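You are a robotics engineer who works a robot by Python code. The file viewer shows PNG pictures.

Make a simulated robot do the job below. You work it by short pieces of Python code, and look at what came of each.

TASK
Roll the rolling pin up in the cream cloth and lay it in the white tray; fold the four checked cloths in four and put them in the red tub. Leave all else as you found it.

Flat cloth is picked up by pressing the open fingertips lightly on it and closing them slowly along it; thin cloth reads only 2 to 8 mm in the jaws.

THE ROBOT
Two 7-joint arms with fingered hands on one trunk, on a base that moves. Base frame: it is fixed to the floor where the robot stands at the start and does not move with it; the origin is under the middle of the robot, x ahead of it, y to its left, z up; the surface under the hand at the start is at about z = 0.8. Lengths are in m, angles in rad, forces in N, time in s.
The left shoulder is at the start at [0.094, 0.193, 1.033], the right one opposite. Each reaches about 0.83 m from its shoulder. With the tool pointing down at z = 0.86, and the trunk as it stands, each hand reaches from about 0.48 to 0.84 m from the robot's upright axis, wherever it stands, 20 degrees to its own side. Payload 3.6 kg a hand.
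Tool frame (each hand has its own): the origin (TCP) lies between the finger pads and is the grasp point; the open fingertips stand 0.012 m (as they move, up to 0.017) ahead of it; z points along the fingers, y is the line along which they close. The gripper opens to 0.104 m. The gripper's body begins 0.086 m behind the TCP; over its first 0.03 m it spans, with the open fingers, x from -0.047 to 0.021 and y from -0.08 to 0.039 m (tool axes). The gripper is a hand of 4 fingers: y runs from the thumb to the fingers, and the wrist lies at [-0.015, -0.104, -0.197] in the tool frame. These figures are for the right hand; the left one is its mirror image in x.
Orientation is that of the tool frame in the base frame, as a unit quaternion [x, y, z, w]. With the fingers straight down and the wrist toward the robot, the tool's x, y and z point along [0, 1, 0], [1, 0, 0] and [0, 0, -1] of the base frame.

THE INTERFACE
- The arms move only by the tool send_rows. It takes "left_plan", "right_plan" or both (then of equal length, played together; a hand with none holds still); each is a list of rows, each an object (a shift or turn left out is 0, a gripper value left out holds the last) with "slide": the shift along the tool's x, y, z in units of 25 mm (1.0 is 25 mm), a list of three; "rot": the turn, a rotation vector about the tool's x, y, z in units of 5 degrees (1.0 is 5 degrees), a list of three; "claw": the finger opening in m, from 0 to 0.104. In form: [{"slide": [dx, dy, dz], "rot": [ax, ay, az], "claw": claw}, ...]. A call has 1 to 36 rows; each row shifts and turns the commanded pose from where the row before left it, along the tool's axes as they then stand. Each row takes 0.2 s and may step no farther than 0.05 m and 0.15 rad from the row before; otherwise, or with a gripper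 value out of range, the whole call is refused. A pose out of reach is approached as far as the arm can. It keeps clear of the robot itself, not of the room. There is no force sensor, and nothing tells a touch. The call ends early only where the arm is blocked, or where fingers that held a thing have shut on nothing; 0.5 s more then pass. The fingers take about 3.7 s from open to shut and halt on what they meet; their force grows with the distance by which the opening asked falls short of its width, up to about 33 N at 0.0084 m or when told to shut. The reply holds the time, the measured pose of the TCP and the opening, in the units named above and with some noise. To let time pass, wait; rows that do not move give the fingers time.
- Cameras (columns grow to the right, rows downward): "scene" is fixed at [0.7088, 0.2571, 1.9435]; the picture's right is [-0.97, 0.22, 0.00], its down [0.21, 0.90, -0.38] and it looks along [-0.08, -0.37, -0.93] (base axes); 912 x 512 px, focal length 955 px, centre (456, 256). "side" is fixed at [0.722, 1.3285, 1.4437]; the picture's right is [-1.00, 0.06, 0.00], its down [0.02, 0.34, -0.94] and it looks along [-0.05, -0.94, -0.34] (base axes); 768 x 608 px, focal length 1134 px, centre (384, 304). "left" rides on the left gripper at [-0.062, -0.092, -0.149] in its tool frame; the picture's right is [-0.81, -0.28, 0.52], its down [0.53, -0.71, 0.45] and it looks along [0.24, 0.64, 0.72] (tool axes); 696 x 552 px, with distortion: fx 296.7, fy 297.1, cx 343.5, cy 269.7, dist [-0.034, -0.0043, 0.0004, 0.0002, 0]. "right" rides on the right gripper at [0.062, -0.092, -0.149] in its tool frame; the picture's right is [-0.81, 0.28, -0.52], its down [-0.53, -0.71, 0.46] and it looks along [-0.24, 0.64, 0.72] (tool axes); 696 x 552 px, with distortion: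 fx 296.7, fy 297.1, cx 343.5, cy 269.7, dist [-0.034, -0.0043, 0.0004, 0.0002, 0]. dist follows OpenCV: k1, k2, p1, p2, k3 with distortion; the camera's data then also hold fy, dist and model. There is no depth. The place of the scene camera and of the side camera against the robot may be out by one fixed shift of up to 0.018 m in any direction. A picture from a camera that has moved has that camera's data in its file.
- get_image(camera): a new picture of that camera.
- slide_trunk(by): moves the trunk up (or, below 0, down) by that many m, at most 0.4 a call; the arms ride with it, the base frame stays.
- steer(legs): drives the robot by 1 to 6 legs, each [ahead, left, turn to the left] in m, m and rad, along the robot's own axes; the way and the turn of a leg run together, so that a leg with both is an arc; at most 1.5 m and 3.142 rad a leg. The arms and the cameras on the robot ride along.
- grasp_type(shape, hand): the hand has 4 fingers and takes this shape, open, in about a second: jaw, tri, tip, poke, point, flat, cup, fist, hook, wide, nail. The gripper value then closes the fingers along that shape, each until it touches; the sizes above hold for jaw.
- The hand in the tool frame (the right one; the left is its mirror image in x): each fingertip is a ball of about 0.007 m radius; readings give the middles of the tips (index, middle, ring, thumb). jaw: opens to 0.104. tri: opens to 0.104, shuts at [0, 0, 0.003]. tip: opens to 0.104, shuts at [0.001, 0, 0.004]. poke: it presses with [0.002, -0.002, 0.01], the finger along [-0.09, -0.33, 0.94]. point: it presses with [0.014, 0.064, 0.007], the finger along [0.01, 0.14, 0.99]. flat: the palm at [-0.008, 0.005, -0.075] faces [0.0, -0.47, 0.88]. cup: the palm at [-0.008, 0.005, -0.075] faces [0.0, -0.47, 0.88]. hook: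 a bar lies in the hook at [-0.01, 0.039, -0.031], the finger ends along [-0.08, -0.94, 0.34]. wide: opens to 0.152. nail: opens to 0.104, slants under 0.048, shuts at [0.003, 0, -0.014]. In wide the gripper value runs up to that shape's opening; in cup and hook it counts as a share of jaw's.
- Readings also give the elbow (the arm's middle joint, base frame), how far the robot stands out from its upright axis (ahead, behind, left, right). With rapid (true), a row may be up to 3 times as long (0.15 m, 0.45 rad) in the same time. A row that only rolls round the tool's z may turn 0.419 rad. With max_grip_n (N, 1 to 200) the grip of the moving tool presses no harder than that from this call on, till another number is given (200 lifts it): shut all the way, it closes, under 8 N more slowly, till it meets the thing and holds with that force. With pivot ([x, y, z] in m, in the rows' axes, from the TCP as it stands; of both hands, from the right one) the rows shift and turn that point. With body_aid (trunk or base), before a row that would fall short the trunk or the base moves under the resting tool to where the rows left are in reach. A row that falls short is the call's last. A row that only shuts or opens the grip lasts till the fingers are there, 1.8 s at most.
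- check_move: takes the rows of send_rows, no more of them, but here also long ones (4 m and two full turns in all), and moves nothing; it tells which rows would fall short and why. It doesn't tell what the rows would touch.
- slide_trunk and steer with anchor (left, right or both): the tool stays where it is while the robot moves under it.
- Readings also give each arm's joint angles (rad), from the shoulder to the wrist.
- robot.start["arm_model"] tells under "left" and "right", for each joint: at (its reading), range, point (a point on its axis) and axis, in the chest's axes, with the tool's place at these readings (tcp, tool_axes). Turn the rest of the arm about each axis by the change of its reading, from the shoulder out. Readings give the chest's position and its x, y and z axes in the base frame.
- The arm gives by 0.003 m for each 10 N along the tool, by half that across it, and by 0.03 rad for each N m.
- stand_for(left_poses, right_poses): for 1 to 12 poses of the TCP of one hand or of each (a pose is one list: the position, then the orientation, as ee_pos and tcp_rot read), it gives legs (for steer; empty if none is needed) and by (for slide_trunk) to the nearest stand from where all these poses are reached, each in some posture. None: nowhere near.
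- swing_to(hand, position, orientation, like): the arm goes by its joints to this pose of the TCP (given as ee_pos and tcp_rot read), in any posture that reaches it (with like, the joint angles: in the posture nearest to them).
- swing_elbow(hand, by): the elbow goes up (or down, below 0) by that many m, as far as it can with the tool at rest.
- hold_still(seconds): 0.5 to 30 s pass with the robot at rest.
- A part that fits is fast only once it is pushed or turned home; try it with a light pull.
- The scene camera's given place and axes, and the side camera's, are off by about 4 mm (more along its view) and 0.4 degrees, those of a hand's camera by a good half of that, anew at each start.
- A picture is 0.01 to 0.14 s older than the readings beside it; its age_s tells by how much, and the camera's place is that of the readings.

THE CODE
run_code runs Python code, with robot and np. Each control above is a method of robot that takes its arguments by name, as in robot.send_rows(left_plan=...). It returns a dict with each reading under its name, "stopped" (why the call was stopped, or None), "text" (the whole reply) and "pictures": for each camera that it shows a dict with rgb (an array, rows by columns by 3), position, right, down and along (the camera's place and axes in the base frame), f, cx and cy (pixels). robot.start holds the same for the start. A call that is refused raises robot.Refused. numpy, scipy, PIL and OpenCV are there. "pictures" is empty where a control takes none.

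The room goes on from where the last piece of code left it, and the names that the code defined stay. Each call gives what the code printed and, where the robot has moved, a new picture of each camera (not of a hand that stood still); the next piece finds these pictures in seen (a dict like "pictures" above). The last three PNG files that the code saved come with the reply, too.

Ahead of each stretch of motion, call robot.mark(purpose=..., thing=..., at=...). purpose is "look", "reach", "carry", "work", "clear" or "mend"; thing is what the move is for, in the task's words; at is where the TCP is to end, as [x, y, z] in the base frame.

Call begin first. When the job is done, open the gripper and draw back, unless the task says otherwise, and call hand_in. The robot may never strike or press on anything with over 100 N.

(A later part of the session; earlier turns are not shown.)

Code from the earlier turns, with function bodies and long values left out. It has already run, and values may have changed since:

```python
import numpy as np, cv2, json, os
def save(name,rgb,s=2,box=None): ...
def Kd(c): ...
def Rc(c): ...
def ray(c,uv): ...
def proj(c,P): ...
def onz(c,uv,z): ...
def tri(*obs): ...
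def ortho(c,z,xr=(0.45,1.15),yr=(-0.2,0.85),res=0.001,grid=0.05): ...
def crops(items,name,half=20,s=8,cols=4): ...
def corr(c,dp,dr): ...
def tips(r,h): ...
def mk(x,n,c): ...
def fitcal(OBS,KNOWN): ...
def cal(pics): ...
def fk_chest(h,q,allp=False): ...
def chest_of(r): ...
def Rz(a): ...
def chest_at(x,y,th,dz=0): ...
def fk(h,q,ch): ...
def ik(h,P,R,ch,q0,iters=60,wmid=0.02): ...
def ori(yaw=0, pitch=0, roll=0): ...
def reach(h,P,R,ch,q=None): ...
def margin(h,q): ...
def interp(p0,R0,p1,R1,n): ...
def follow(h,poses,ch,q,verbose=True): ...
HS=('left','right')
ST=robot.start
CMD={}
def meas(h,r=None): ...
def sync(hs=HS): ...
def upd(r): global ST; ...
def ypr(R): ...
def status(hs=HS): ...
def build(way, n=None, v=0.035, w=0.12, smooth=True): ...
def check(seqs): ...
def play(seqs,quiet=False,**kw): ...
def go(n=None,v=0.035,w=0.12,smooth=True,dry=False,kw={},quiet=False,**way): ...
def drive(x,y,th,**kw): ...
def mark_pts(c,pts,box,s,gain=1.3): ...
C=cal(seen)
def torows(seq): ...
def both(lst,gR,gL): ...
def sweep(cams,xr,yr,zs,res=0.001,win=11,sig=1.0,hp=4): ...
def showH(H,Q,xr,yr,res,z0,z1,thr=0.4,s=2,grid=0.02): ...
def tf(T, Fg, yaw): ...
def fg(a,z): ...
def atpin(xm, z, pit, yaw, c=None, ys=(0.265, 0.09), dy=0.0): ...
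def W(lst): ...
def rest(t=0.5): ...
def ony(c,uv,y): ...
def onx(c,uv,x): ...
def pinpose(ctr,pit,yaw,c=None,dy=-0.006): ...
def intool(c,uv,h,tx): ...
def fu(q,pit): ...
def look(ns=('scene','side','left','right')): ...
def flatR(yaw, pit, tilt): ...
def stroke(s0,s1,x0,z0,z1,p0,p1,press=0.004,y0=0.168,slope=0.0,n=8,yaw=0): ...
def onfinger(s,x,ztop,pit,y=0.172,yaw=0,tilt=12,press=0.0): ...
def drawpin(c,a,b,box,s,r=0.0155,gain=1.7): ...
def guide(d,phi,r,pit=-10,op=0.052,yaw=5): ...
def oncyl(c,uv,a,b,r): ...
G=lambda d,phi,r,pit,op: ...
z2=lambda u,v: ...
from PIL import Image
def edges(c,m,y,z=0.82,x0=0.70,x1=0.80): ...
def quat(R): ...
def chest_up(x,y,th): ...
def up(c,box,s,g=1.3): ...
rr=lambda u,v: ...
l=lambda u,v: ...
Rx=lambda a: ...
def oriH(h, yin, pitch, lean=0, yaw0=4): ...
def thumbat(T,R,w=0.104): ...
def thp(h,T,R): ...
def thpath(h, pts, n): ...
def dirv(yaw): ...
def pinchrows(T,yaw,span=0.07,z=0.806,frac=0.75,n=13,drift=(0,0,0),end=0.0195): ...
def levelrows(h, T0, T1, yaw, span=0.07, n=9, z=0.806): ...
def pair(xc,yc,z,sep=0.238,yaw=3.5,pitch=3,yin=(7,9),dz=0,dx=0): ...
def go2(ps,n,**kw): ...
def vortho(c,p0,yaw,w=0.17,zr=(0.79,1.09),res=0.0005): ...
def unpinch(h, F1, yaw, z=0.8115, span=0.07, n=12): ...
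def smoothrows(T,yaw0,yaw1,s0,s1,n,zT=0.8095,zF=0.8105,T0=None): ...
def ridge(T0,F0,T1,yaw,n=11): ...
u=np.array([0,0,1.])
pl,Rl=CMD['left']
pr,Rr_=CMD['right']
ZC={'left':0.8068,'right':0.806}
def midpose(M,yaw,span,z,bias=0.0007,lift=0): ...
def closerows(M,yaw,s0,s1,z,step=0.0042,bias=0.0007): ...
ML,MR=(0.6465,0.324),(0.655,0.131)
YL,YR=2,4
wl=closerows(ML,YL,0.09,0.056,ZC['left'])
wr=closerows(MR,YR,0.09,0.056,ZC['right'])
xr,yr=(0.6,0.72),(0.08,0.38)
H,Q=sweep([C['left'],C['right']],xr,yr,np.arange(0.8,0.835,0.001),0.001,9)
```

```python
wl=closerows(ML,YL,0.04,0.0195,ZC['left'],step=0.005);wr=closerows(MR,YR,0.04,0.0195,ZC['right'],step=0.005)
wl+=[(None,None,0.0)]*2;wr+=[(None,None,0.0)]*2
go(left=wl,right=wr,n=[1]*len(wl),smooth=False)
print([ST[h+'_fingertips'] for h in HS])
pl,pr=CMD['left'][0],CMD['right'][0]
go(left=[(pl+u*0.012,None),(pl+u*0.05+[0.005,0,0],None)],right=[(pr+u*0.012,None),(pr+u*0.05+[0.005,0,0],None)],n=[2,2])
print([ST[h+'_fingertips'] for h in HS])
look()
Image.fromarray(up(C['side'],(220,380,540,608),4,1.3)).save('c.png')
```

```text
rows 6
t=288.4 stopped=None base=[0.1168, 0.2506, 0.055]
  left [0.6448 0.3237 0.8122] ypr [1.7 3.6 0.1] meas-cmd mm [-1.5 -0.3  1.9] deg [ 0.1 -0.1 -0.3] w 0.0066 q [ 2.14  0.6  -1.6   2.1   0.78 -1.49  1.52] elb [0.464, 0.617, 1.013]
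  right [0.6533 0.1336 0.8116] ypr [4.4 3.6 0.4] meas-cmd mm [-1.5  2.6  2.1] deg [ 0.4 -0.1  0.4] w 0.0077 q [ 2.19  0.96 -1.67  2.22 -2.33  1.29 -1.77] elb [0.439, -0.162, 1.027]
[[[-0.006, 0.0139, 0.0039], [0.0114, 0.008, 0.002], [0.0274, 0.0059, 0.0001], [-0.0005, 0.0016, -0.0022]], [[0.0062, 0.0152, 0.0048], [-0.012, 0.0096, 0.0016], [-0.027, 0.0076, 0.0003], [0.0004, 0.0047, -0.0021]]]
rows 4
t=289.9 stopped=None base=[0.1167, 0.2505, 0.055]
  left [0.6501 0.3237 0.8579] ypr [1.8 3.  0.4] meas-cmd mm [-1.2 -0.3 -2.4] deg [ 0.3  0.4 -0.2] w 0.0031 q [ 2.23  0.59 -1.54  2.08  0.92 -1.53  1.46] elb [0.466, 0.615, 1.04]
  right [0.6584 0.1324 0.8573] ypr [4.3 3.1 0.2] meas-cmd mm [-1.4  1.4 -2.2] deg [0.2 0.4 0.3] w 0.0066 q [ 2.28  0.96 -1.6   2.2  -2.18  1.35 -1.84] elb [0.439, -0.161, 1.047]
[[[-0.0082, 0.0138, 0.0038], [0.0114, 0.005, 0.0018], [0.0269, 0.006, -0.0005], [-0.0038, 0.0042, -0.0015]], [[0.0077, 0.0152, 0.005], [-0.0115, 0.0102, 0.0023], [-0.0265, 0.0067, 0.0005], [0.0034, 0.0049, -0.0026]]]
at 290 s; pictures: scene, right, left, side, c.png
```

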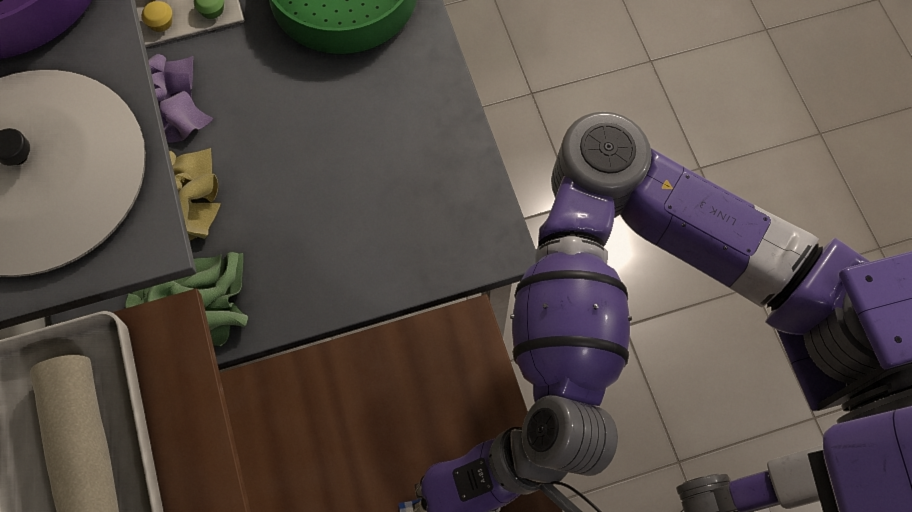

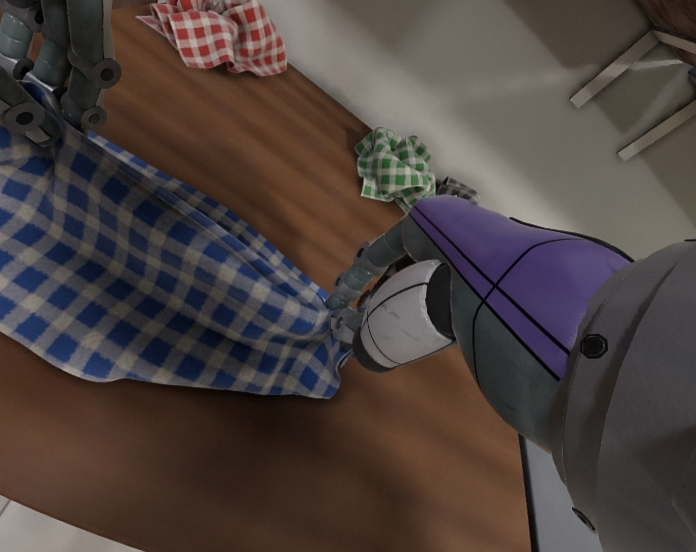

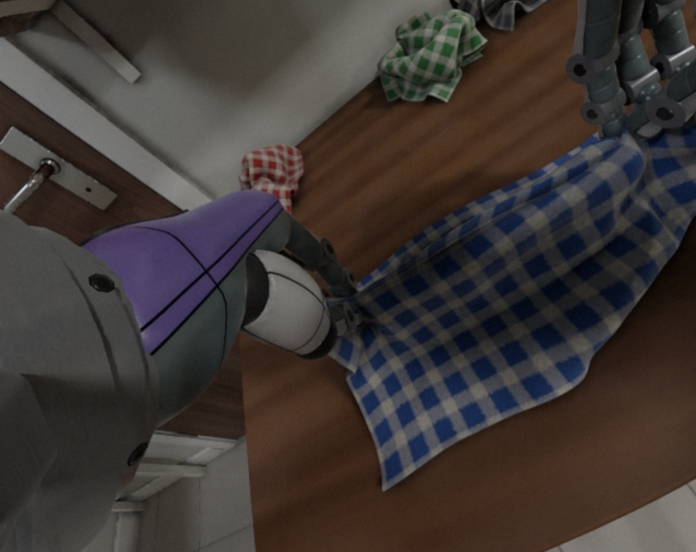

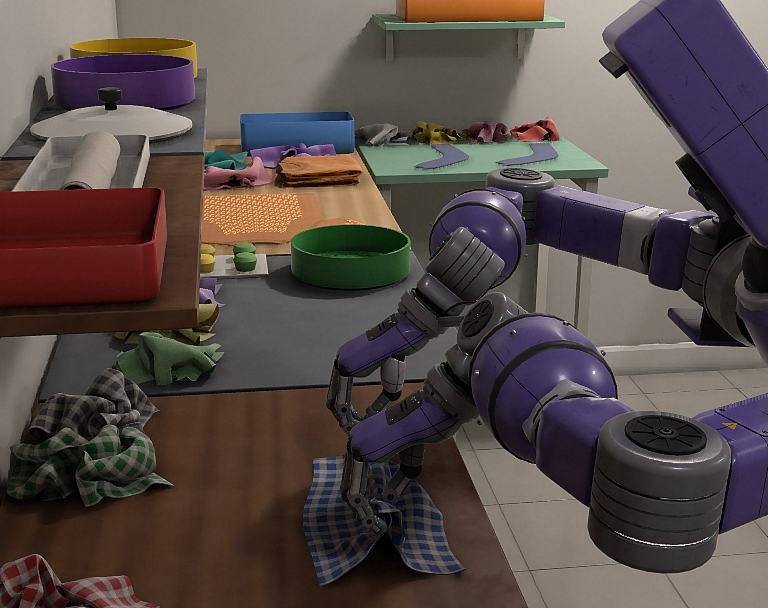

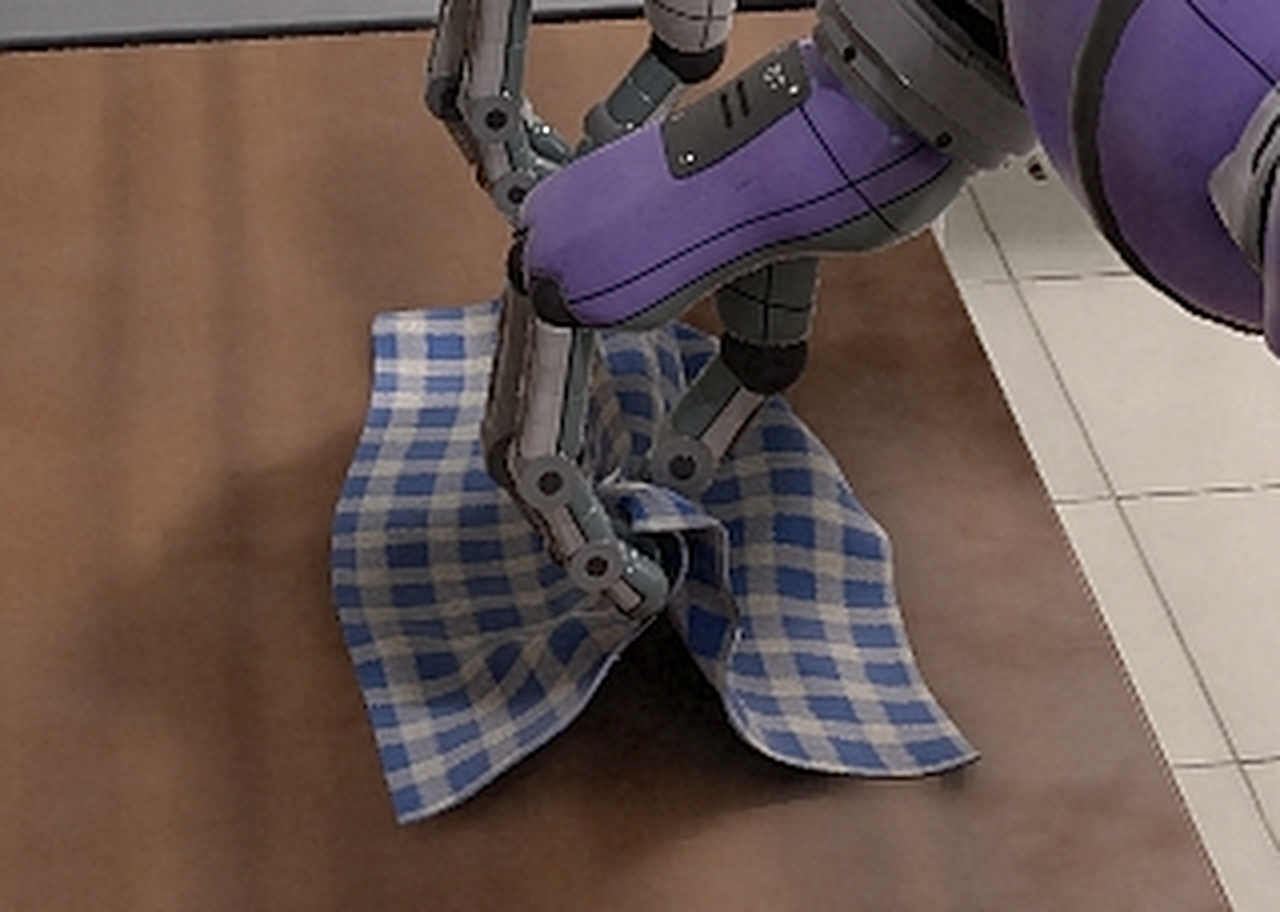

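```python
k=dict(sep=0.195,yaw=3,yin=(1,1))
ps=[pair(0.668,0.228,0.905,pitch=5,**k),pair(0.715,0.229,0.94,pitch=10,**k),pair(0.765,0.23,0.945,pitch=15,**k)]
go2(ps,[3,3,3])
look()
Image.fromarray(up(C['side'],(170,340,400,608),4,1.3)).save('c.png')
```

```text
rows 9
t=292.5 stopped=None base=[0.1168, 0.2505, 0.055]
  left [0.759  0.3266 0.9417] ypr [ 1.6 14.5  0.5] meas-cmd mm [-0.9 -0.8 -3.3] deg [ 0.5  0.5 -0.2] w 0.0033 q [ 2.33  0.51 -1.5   1.75  0.85 -1.38  1.26] elb [0.477, 0.591, 1.071]
  right [0.7693 0.1341 0.9421] ypr [ 4.4 14.7  0.2] meas-cmd mm [-0.8  1.5 -2.9] deg [0.1 0.3 0.4] w 0.0066 q [ 2.37  0.83 -1.54  1.86 -2.21  1.22 -2.02] elb [0.462, -0.133, 1.07]
at 294 s; pictures: scene, right, left, side, c.png
```

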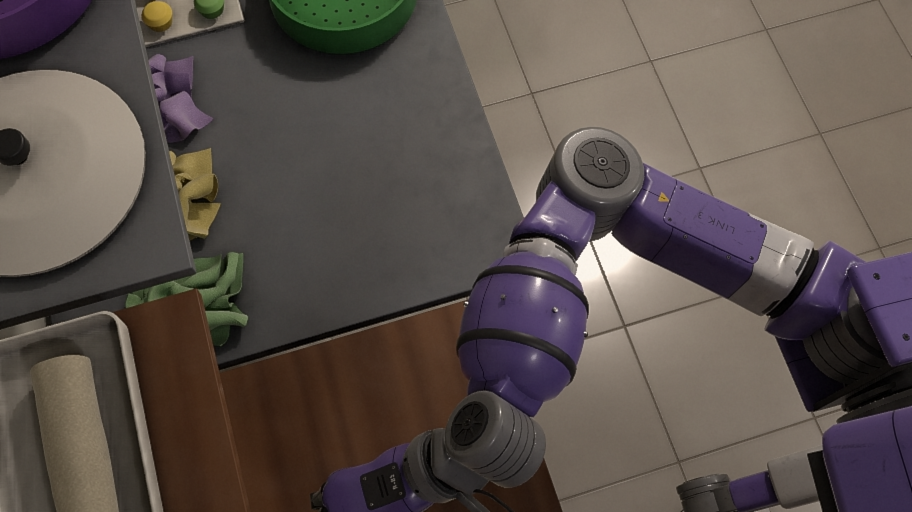

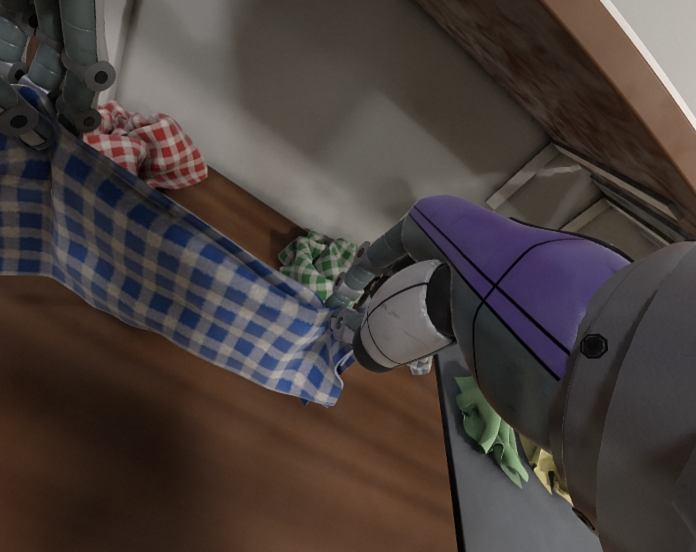

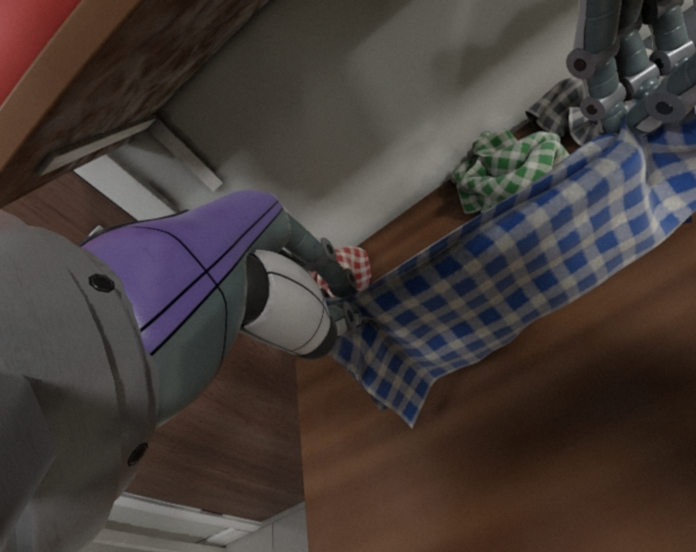

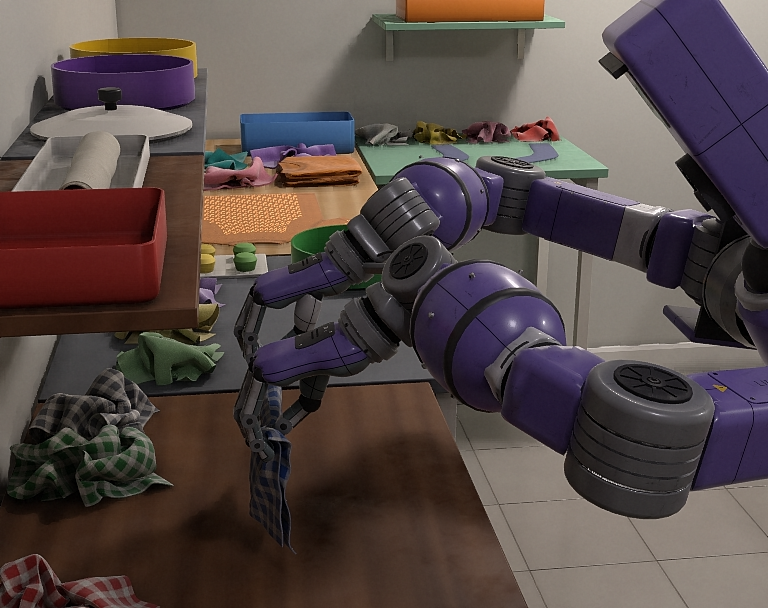

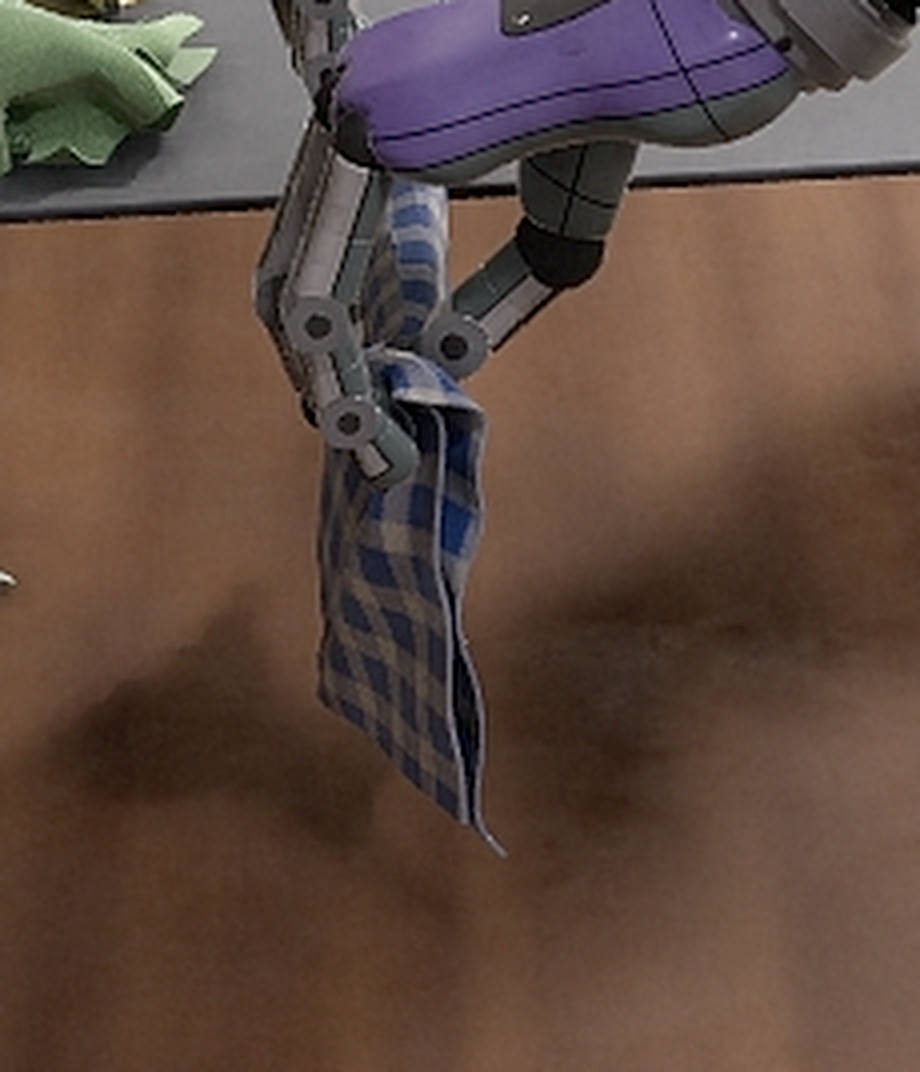

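```python
k=dict(sep=0.196,yaw=3)
ps=[pair(0.762,0.23,0.922,pitch=17,yin=(7,7),**k),pair(0.742,0.229,0.903,pitch=19,yin=(10,10),**k),pair(0.705,0.227,0.868,pitch=22,yin=(10,10),**k),pair(0.662,0.225,0.825,pitch=25,yin=(10,10),**k)]
s=go2(ps,[3,2,3,4],dry=True); play(s)
look()
Image.fromarray(up(C['side'],(220,400,480,608),4,1.3)).save('c.png')
Image.fromarray(np.hstack([ortho(C[n],0.803,(0.56,0.84),(0.04,0.40),0.0005,0.02) for n in ['left','right']])).save('a.png')
```

```text
rows 12 every row is in reach
left fingertips at the last pose, as now bent (base frame): [[0.669, 0.312, 0.824], [0.663, 0.333, 0.823], [0.663, 0.349, 0.825], [0.658, 0.32, 0.825]]
right fingertips at the last pose, as now bent (base frame): [[0.679, 0.14, 0.824], [0.678, 0.12, 0.825], [0.678, 0.103, 0.825], [0.668, 0.132, 0.827]]
rows 12
t=297.3 stopped=None base=[0.1167, 0.2505, 0.055]
  left [0.6556 0.3227 0.8222] ypr [-7.2 24.7  0.2] meas-cmd mm [-1.3 -0.2 -2.8] deg [ 0.3  0.3 -0.1] w 0.0033 q [ 2.02  0.71 -1.66  2.28  0.25 -1.39  1.55] elb [0.441, 0.644, 0.985]
  right [0.6656 0.1286 0.8228] ypr [13.  24.7  0.3] meas-cmd mm [-1.5  1.5 -2.2] deg [0.2 0.4 0.1] w 0.0066 q [ 1.72  1.11 -1.33  2.36 -2.86  1.11 -1.84] elb [0.385, -0.194, 0.964]
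at 297 s; pictures: scene, right, left, side, c.png, a.png
```

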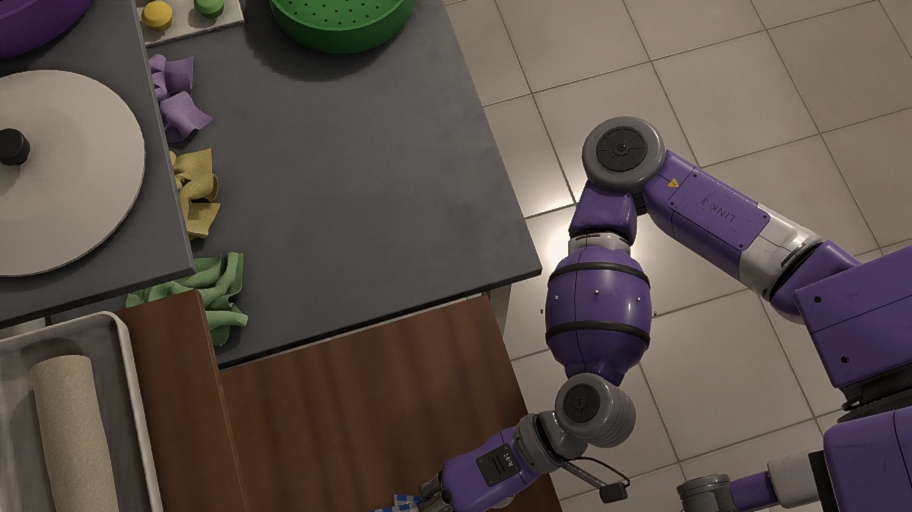

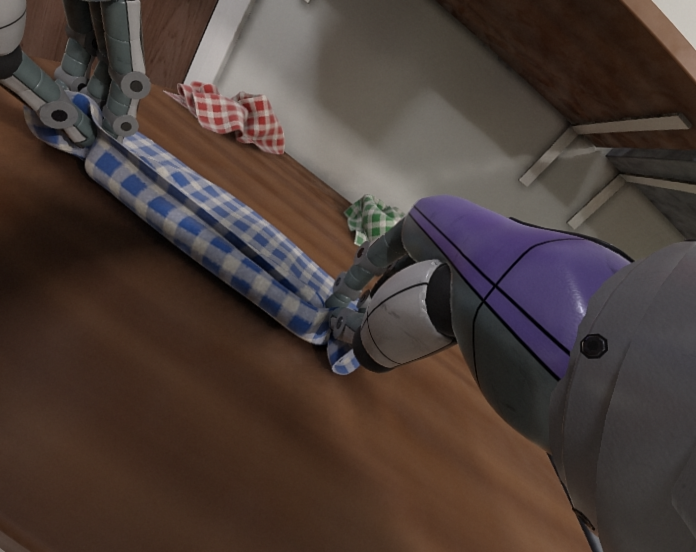

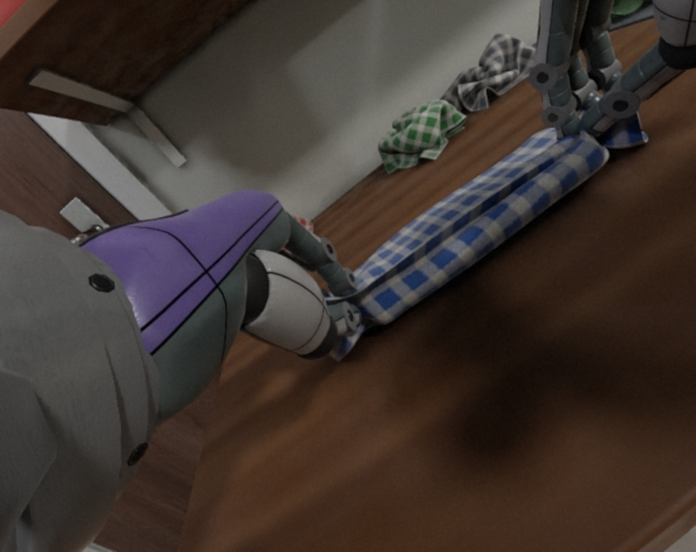

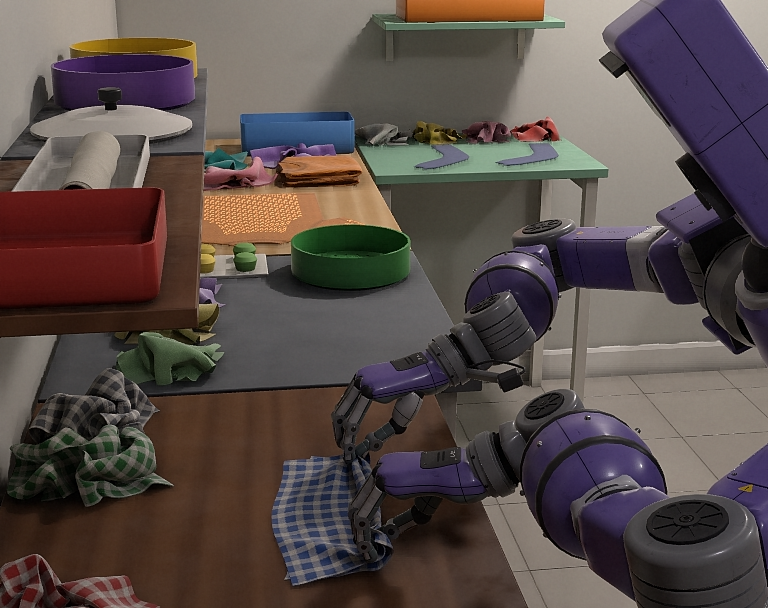

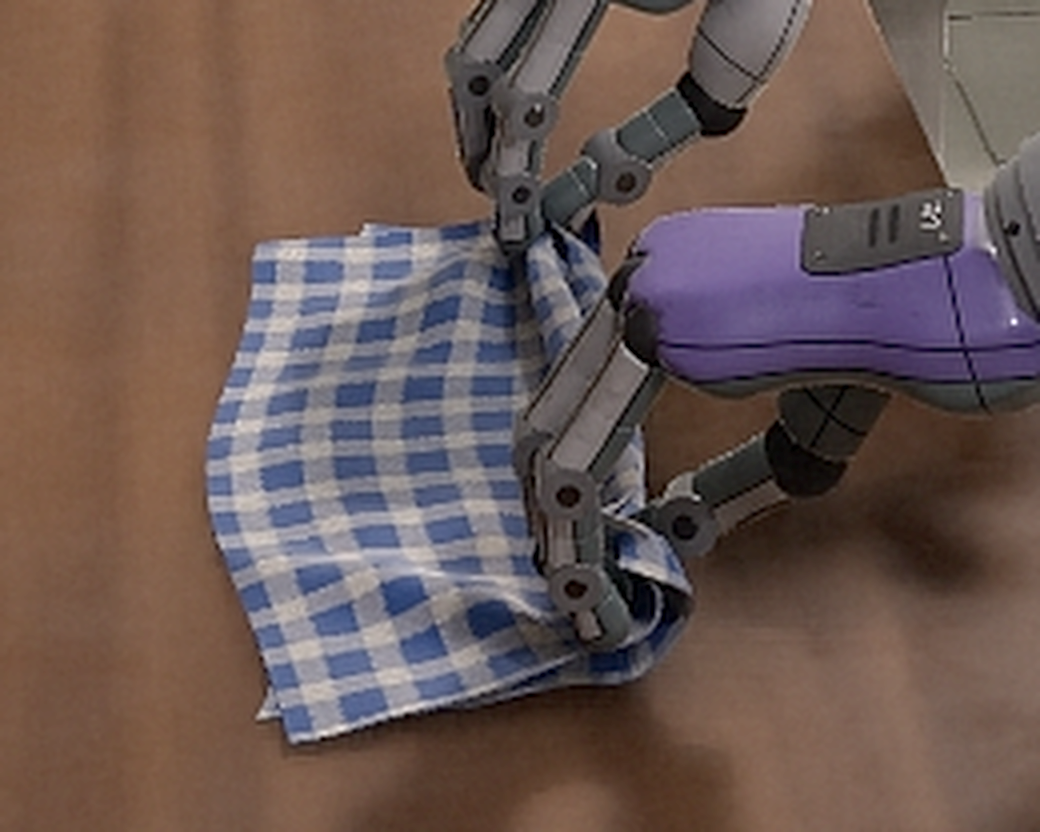

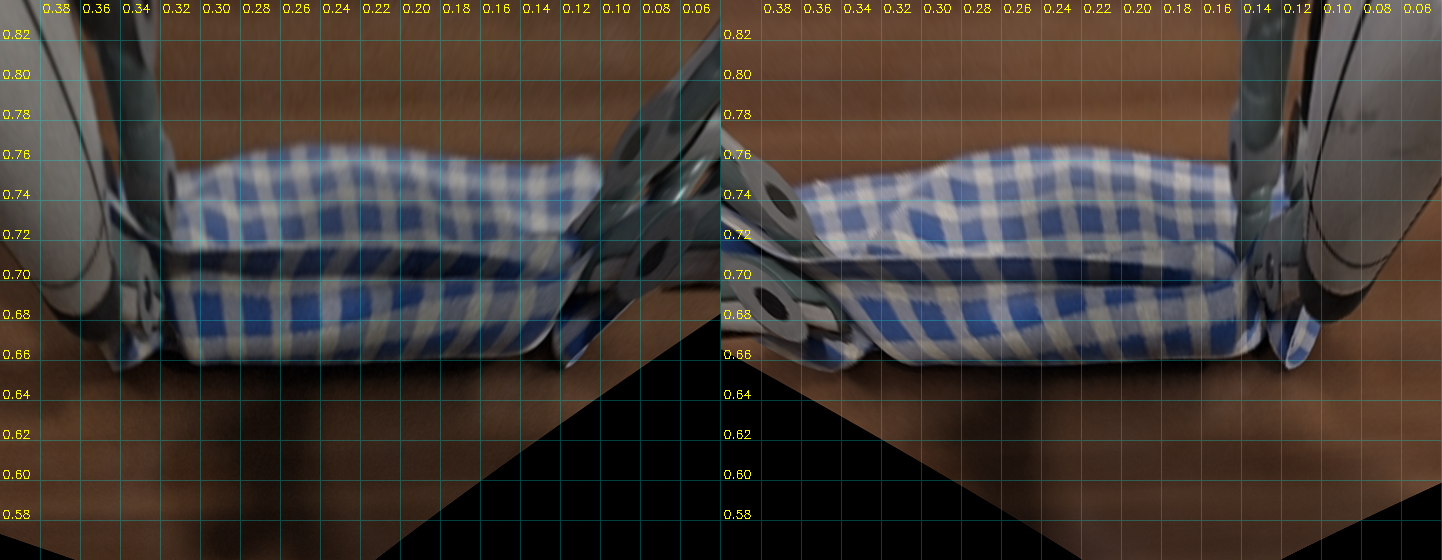

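```python
def release(h,yaw,back=0.05,n=9,up_=0.05,pitch=18):
    p,R=CMD[h];f=dirv(yaw);T0=p+R@np.array([0,-0.008,0.003]);F0=p+R@np.array([0,0.008,0.004]);out=[]
    T1=T0-f*back+[0,0,0.004];F1=F0+[0,0,0];F1[2]=T1[2]+np.tan(np.radians(pitch))*((F0-T1)@f)
    R1=ori(yaw,pitch);c1=np.linalg.norm(F1-T1)-0.0155;p1=(T1+F1)/2-R1@np.array([0,0,0.0035])
    return [(p1,R1,c1),(p1+[0,0,up_],ori(yaw,pitch-8),c1)]
robot.mark(purpose='clear',thing='blue checked cloth',at=[0.64,0.225,0.885])
go(left=release('left',-7),right=release('right',13),n=[10,4],smooth=False)
look()
Image.fromarray(up(C['side'],(220,400,480,608),4,1.3)).save('c.png')
Image.fromarray(np.hstack([ortho(C[n],0.805,(0.56,0.84),(0.04,0.40),0.0005,0.02) for n in ['left','right']])).save('a.png')
xr,yr=(0.58,0.8),(0.08,0.38)
H,Q=sweep([C['left'],C['right']],xr,yr,np.arange(0.8,0.835,0.001),0.001,11)
Image.fromarray(showH(H,Q,xr,yr,0.001,0.8,0.835,0.4,4)).save('b.png')
```

```text
rows 14
t=300.7 stopped=None base=[0.1167, 0.2505, 0.055]
  left [0.6318 0.3262 0.8839] ypr [-7.1  9.5  0.3] meas-cmd mm [-0.7  0.3 -2.9] deg [ 0.4  0.5 -0. ] w 0.0506 q [ 2.22  0.7  -1.49  2.24  0.84 -1.48  1.38] elb [0.448, 0.641, 1.04]
  right [0.642  0.1223 0.8847] ypr [13.   9.6  0.3] meas-cmd mm [-1.2  0.7 -2.1] deg [0.2 0.5 0.1] w 0.0517 q [ 1.98  1.08 -1.21  2.33 -2.24  1.35 -2.07] elb [0.407, -0.187, 1.006]
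at 301 s; pictures: scene, right, left, side, c.png, a.png, b.png
```

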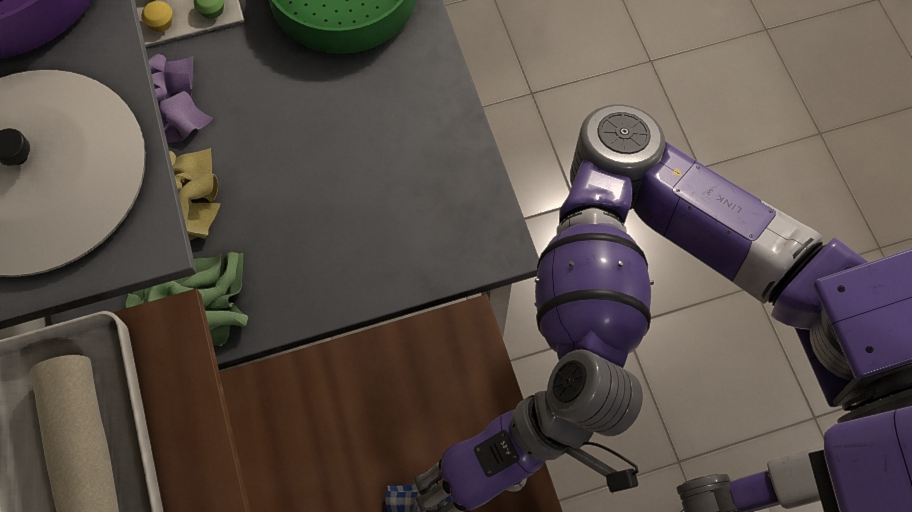

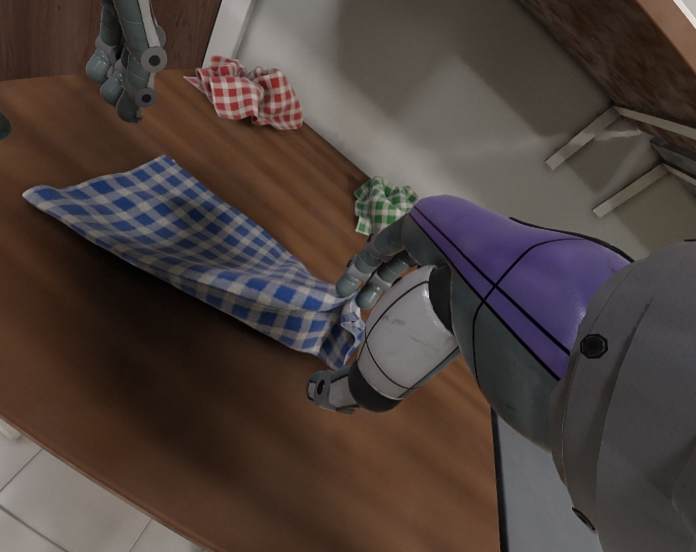

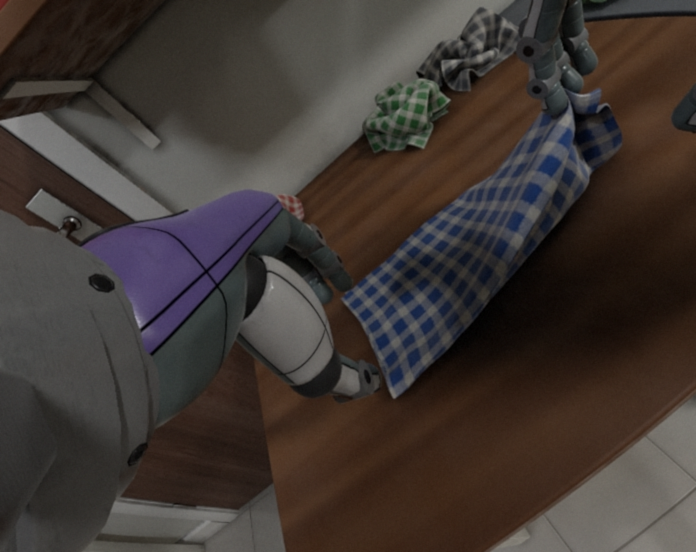

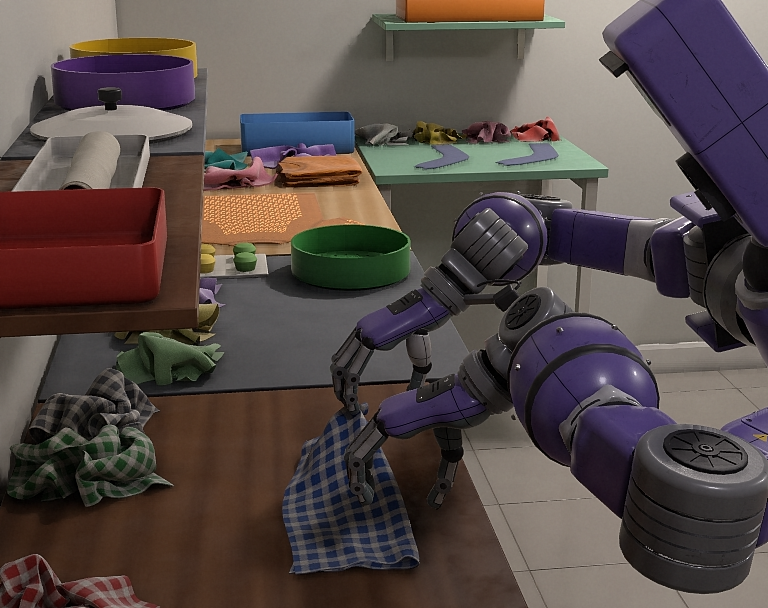

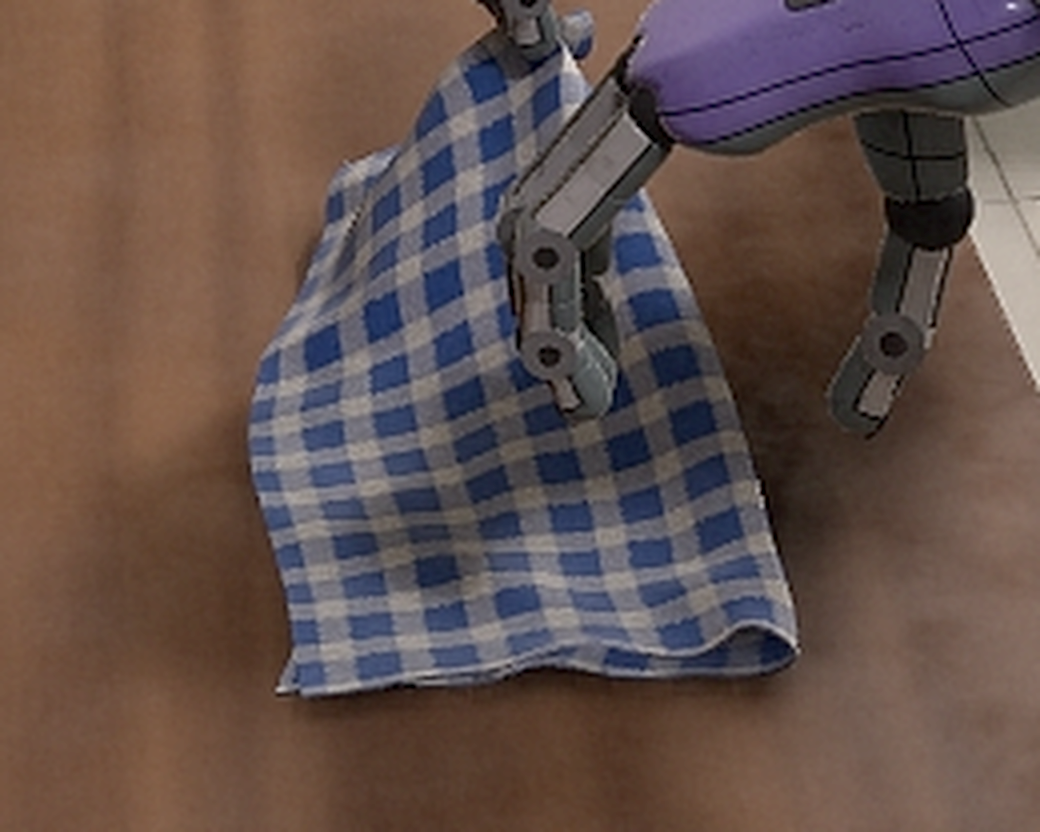

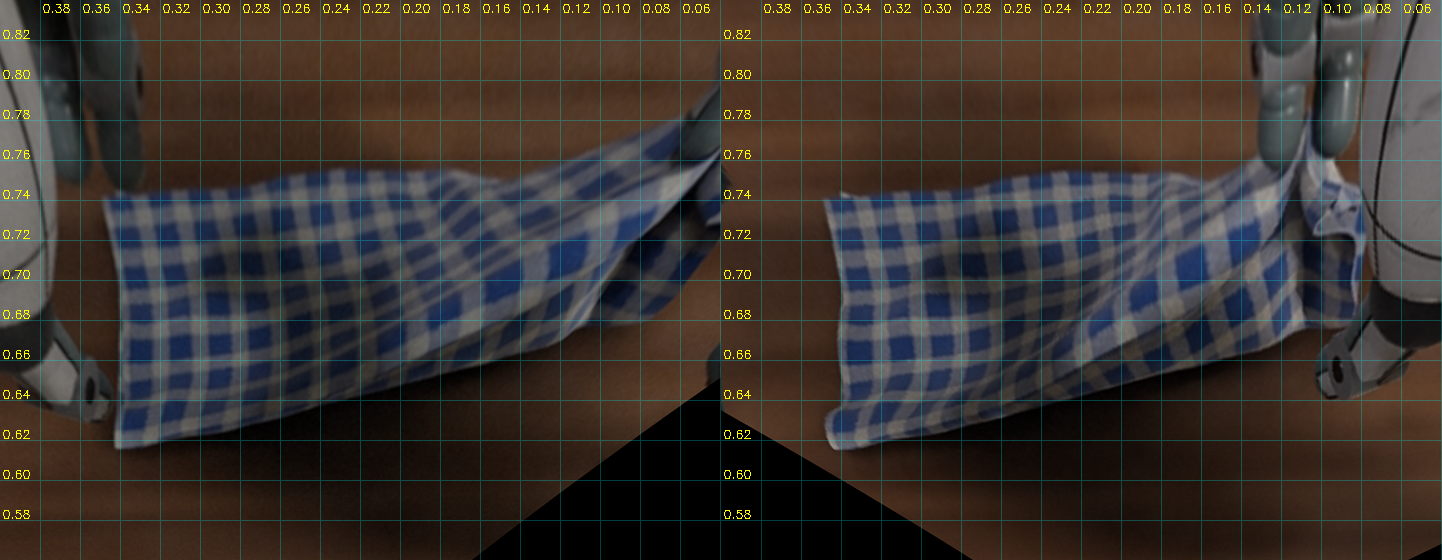

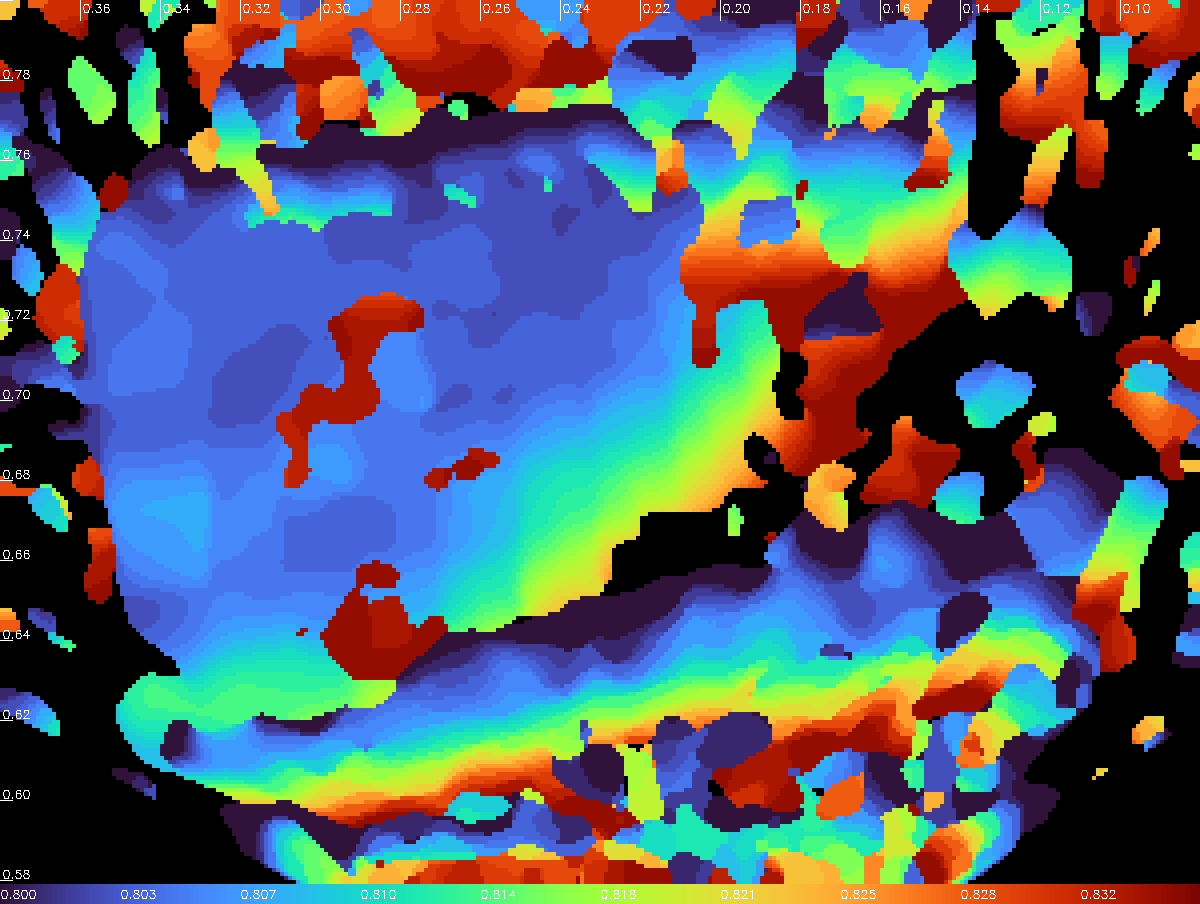

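```python
robot.mark(purpose='mend',thing='blue checked cloth, caught between two fingers',at=[0.645,0.125,0.83])
f=dirv(8)
F1=np.array([0.672,0.133,0.827]);T1=F1-f*0.066;T1[2]=0.825
go(right=[tf(T1+[0.012,0,0.02],F1+[0.012,0,0.024],10),tf(T1,F1,8)],n=[4,3])
print(tips(ST,'right').round(4))
look()
Image.fromarray(up(C['right'],(150,200,450,450),4,1.3)).save('a.png')
Image.fromarray(up(C['left'],(446,30,696,280),4,1.5)).save('b.png')
Image.fromarray(np.hstack([ortho(C[n],0.805,(0.56,0.84),(0.04,0.40),0.0005,0.02) for n in ['left','right']])).save('c.png')
```

```text
rows 7
t=302.7 stopped=None base=[0.1167, 0.2505, 0.055]
  right [0.6381 0.1293 0.827 ] ypr [8.1 2.4 0.1] meas-cmd mm [-1.1  0.9 -2.5] deg [0.  0.2 0.1] w 0.051 q [ 1.91  0.99 -1.28  2.26 -2.3   1.42 -1.98] elb [0.424, -0.169, 0.984]
[[0.6696 0.1398 0.8245]
 [0.6722 0.1232 0.8242]
 [0.6747 0.1071 0.8282]
 [0.6054 0.1247 0.8224]]
at 303 s; pictures: scene, right, side, a.png, b.png, c.png
```

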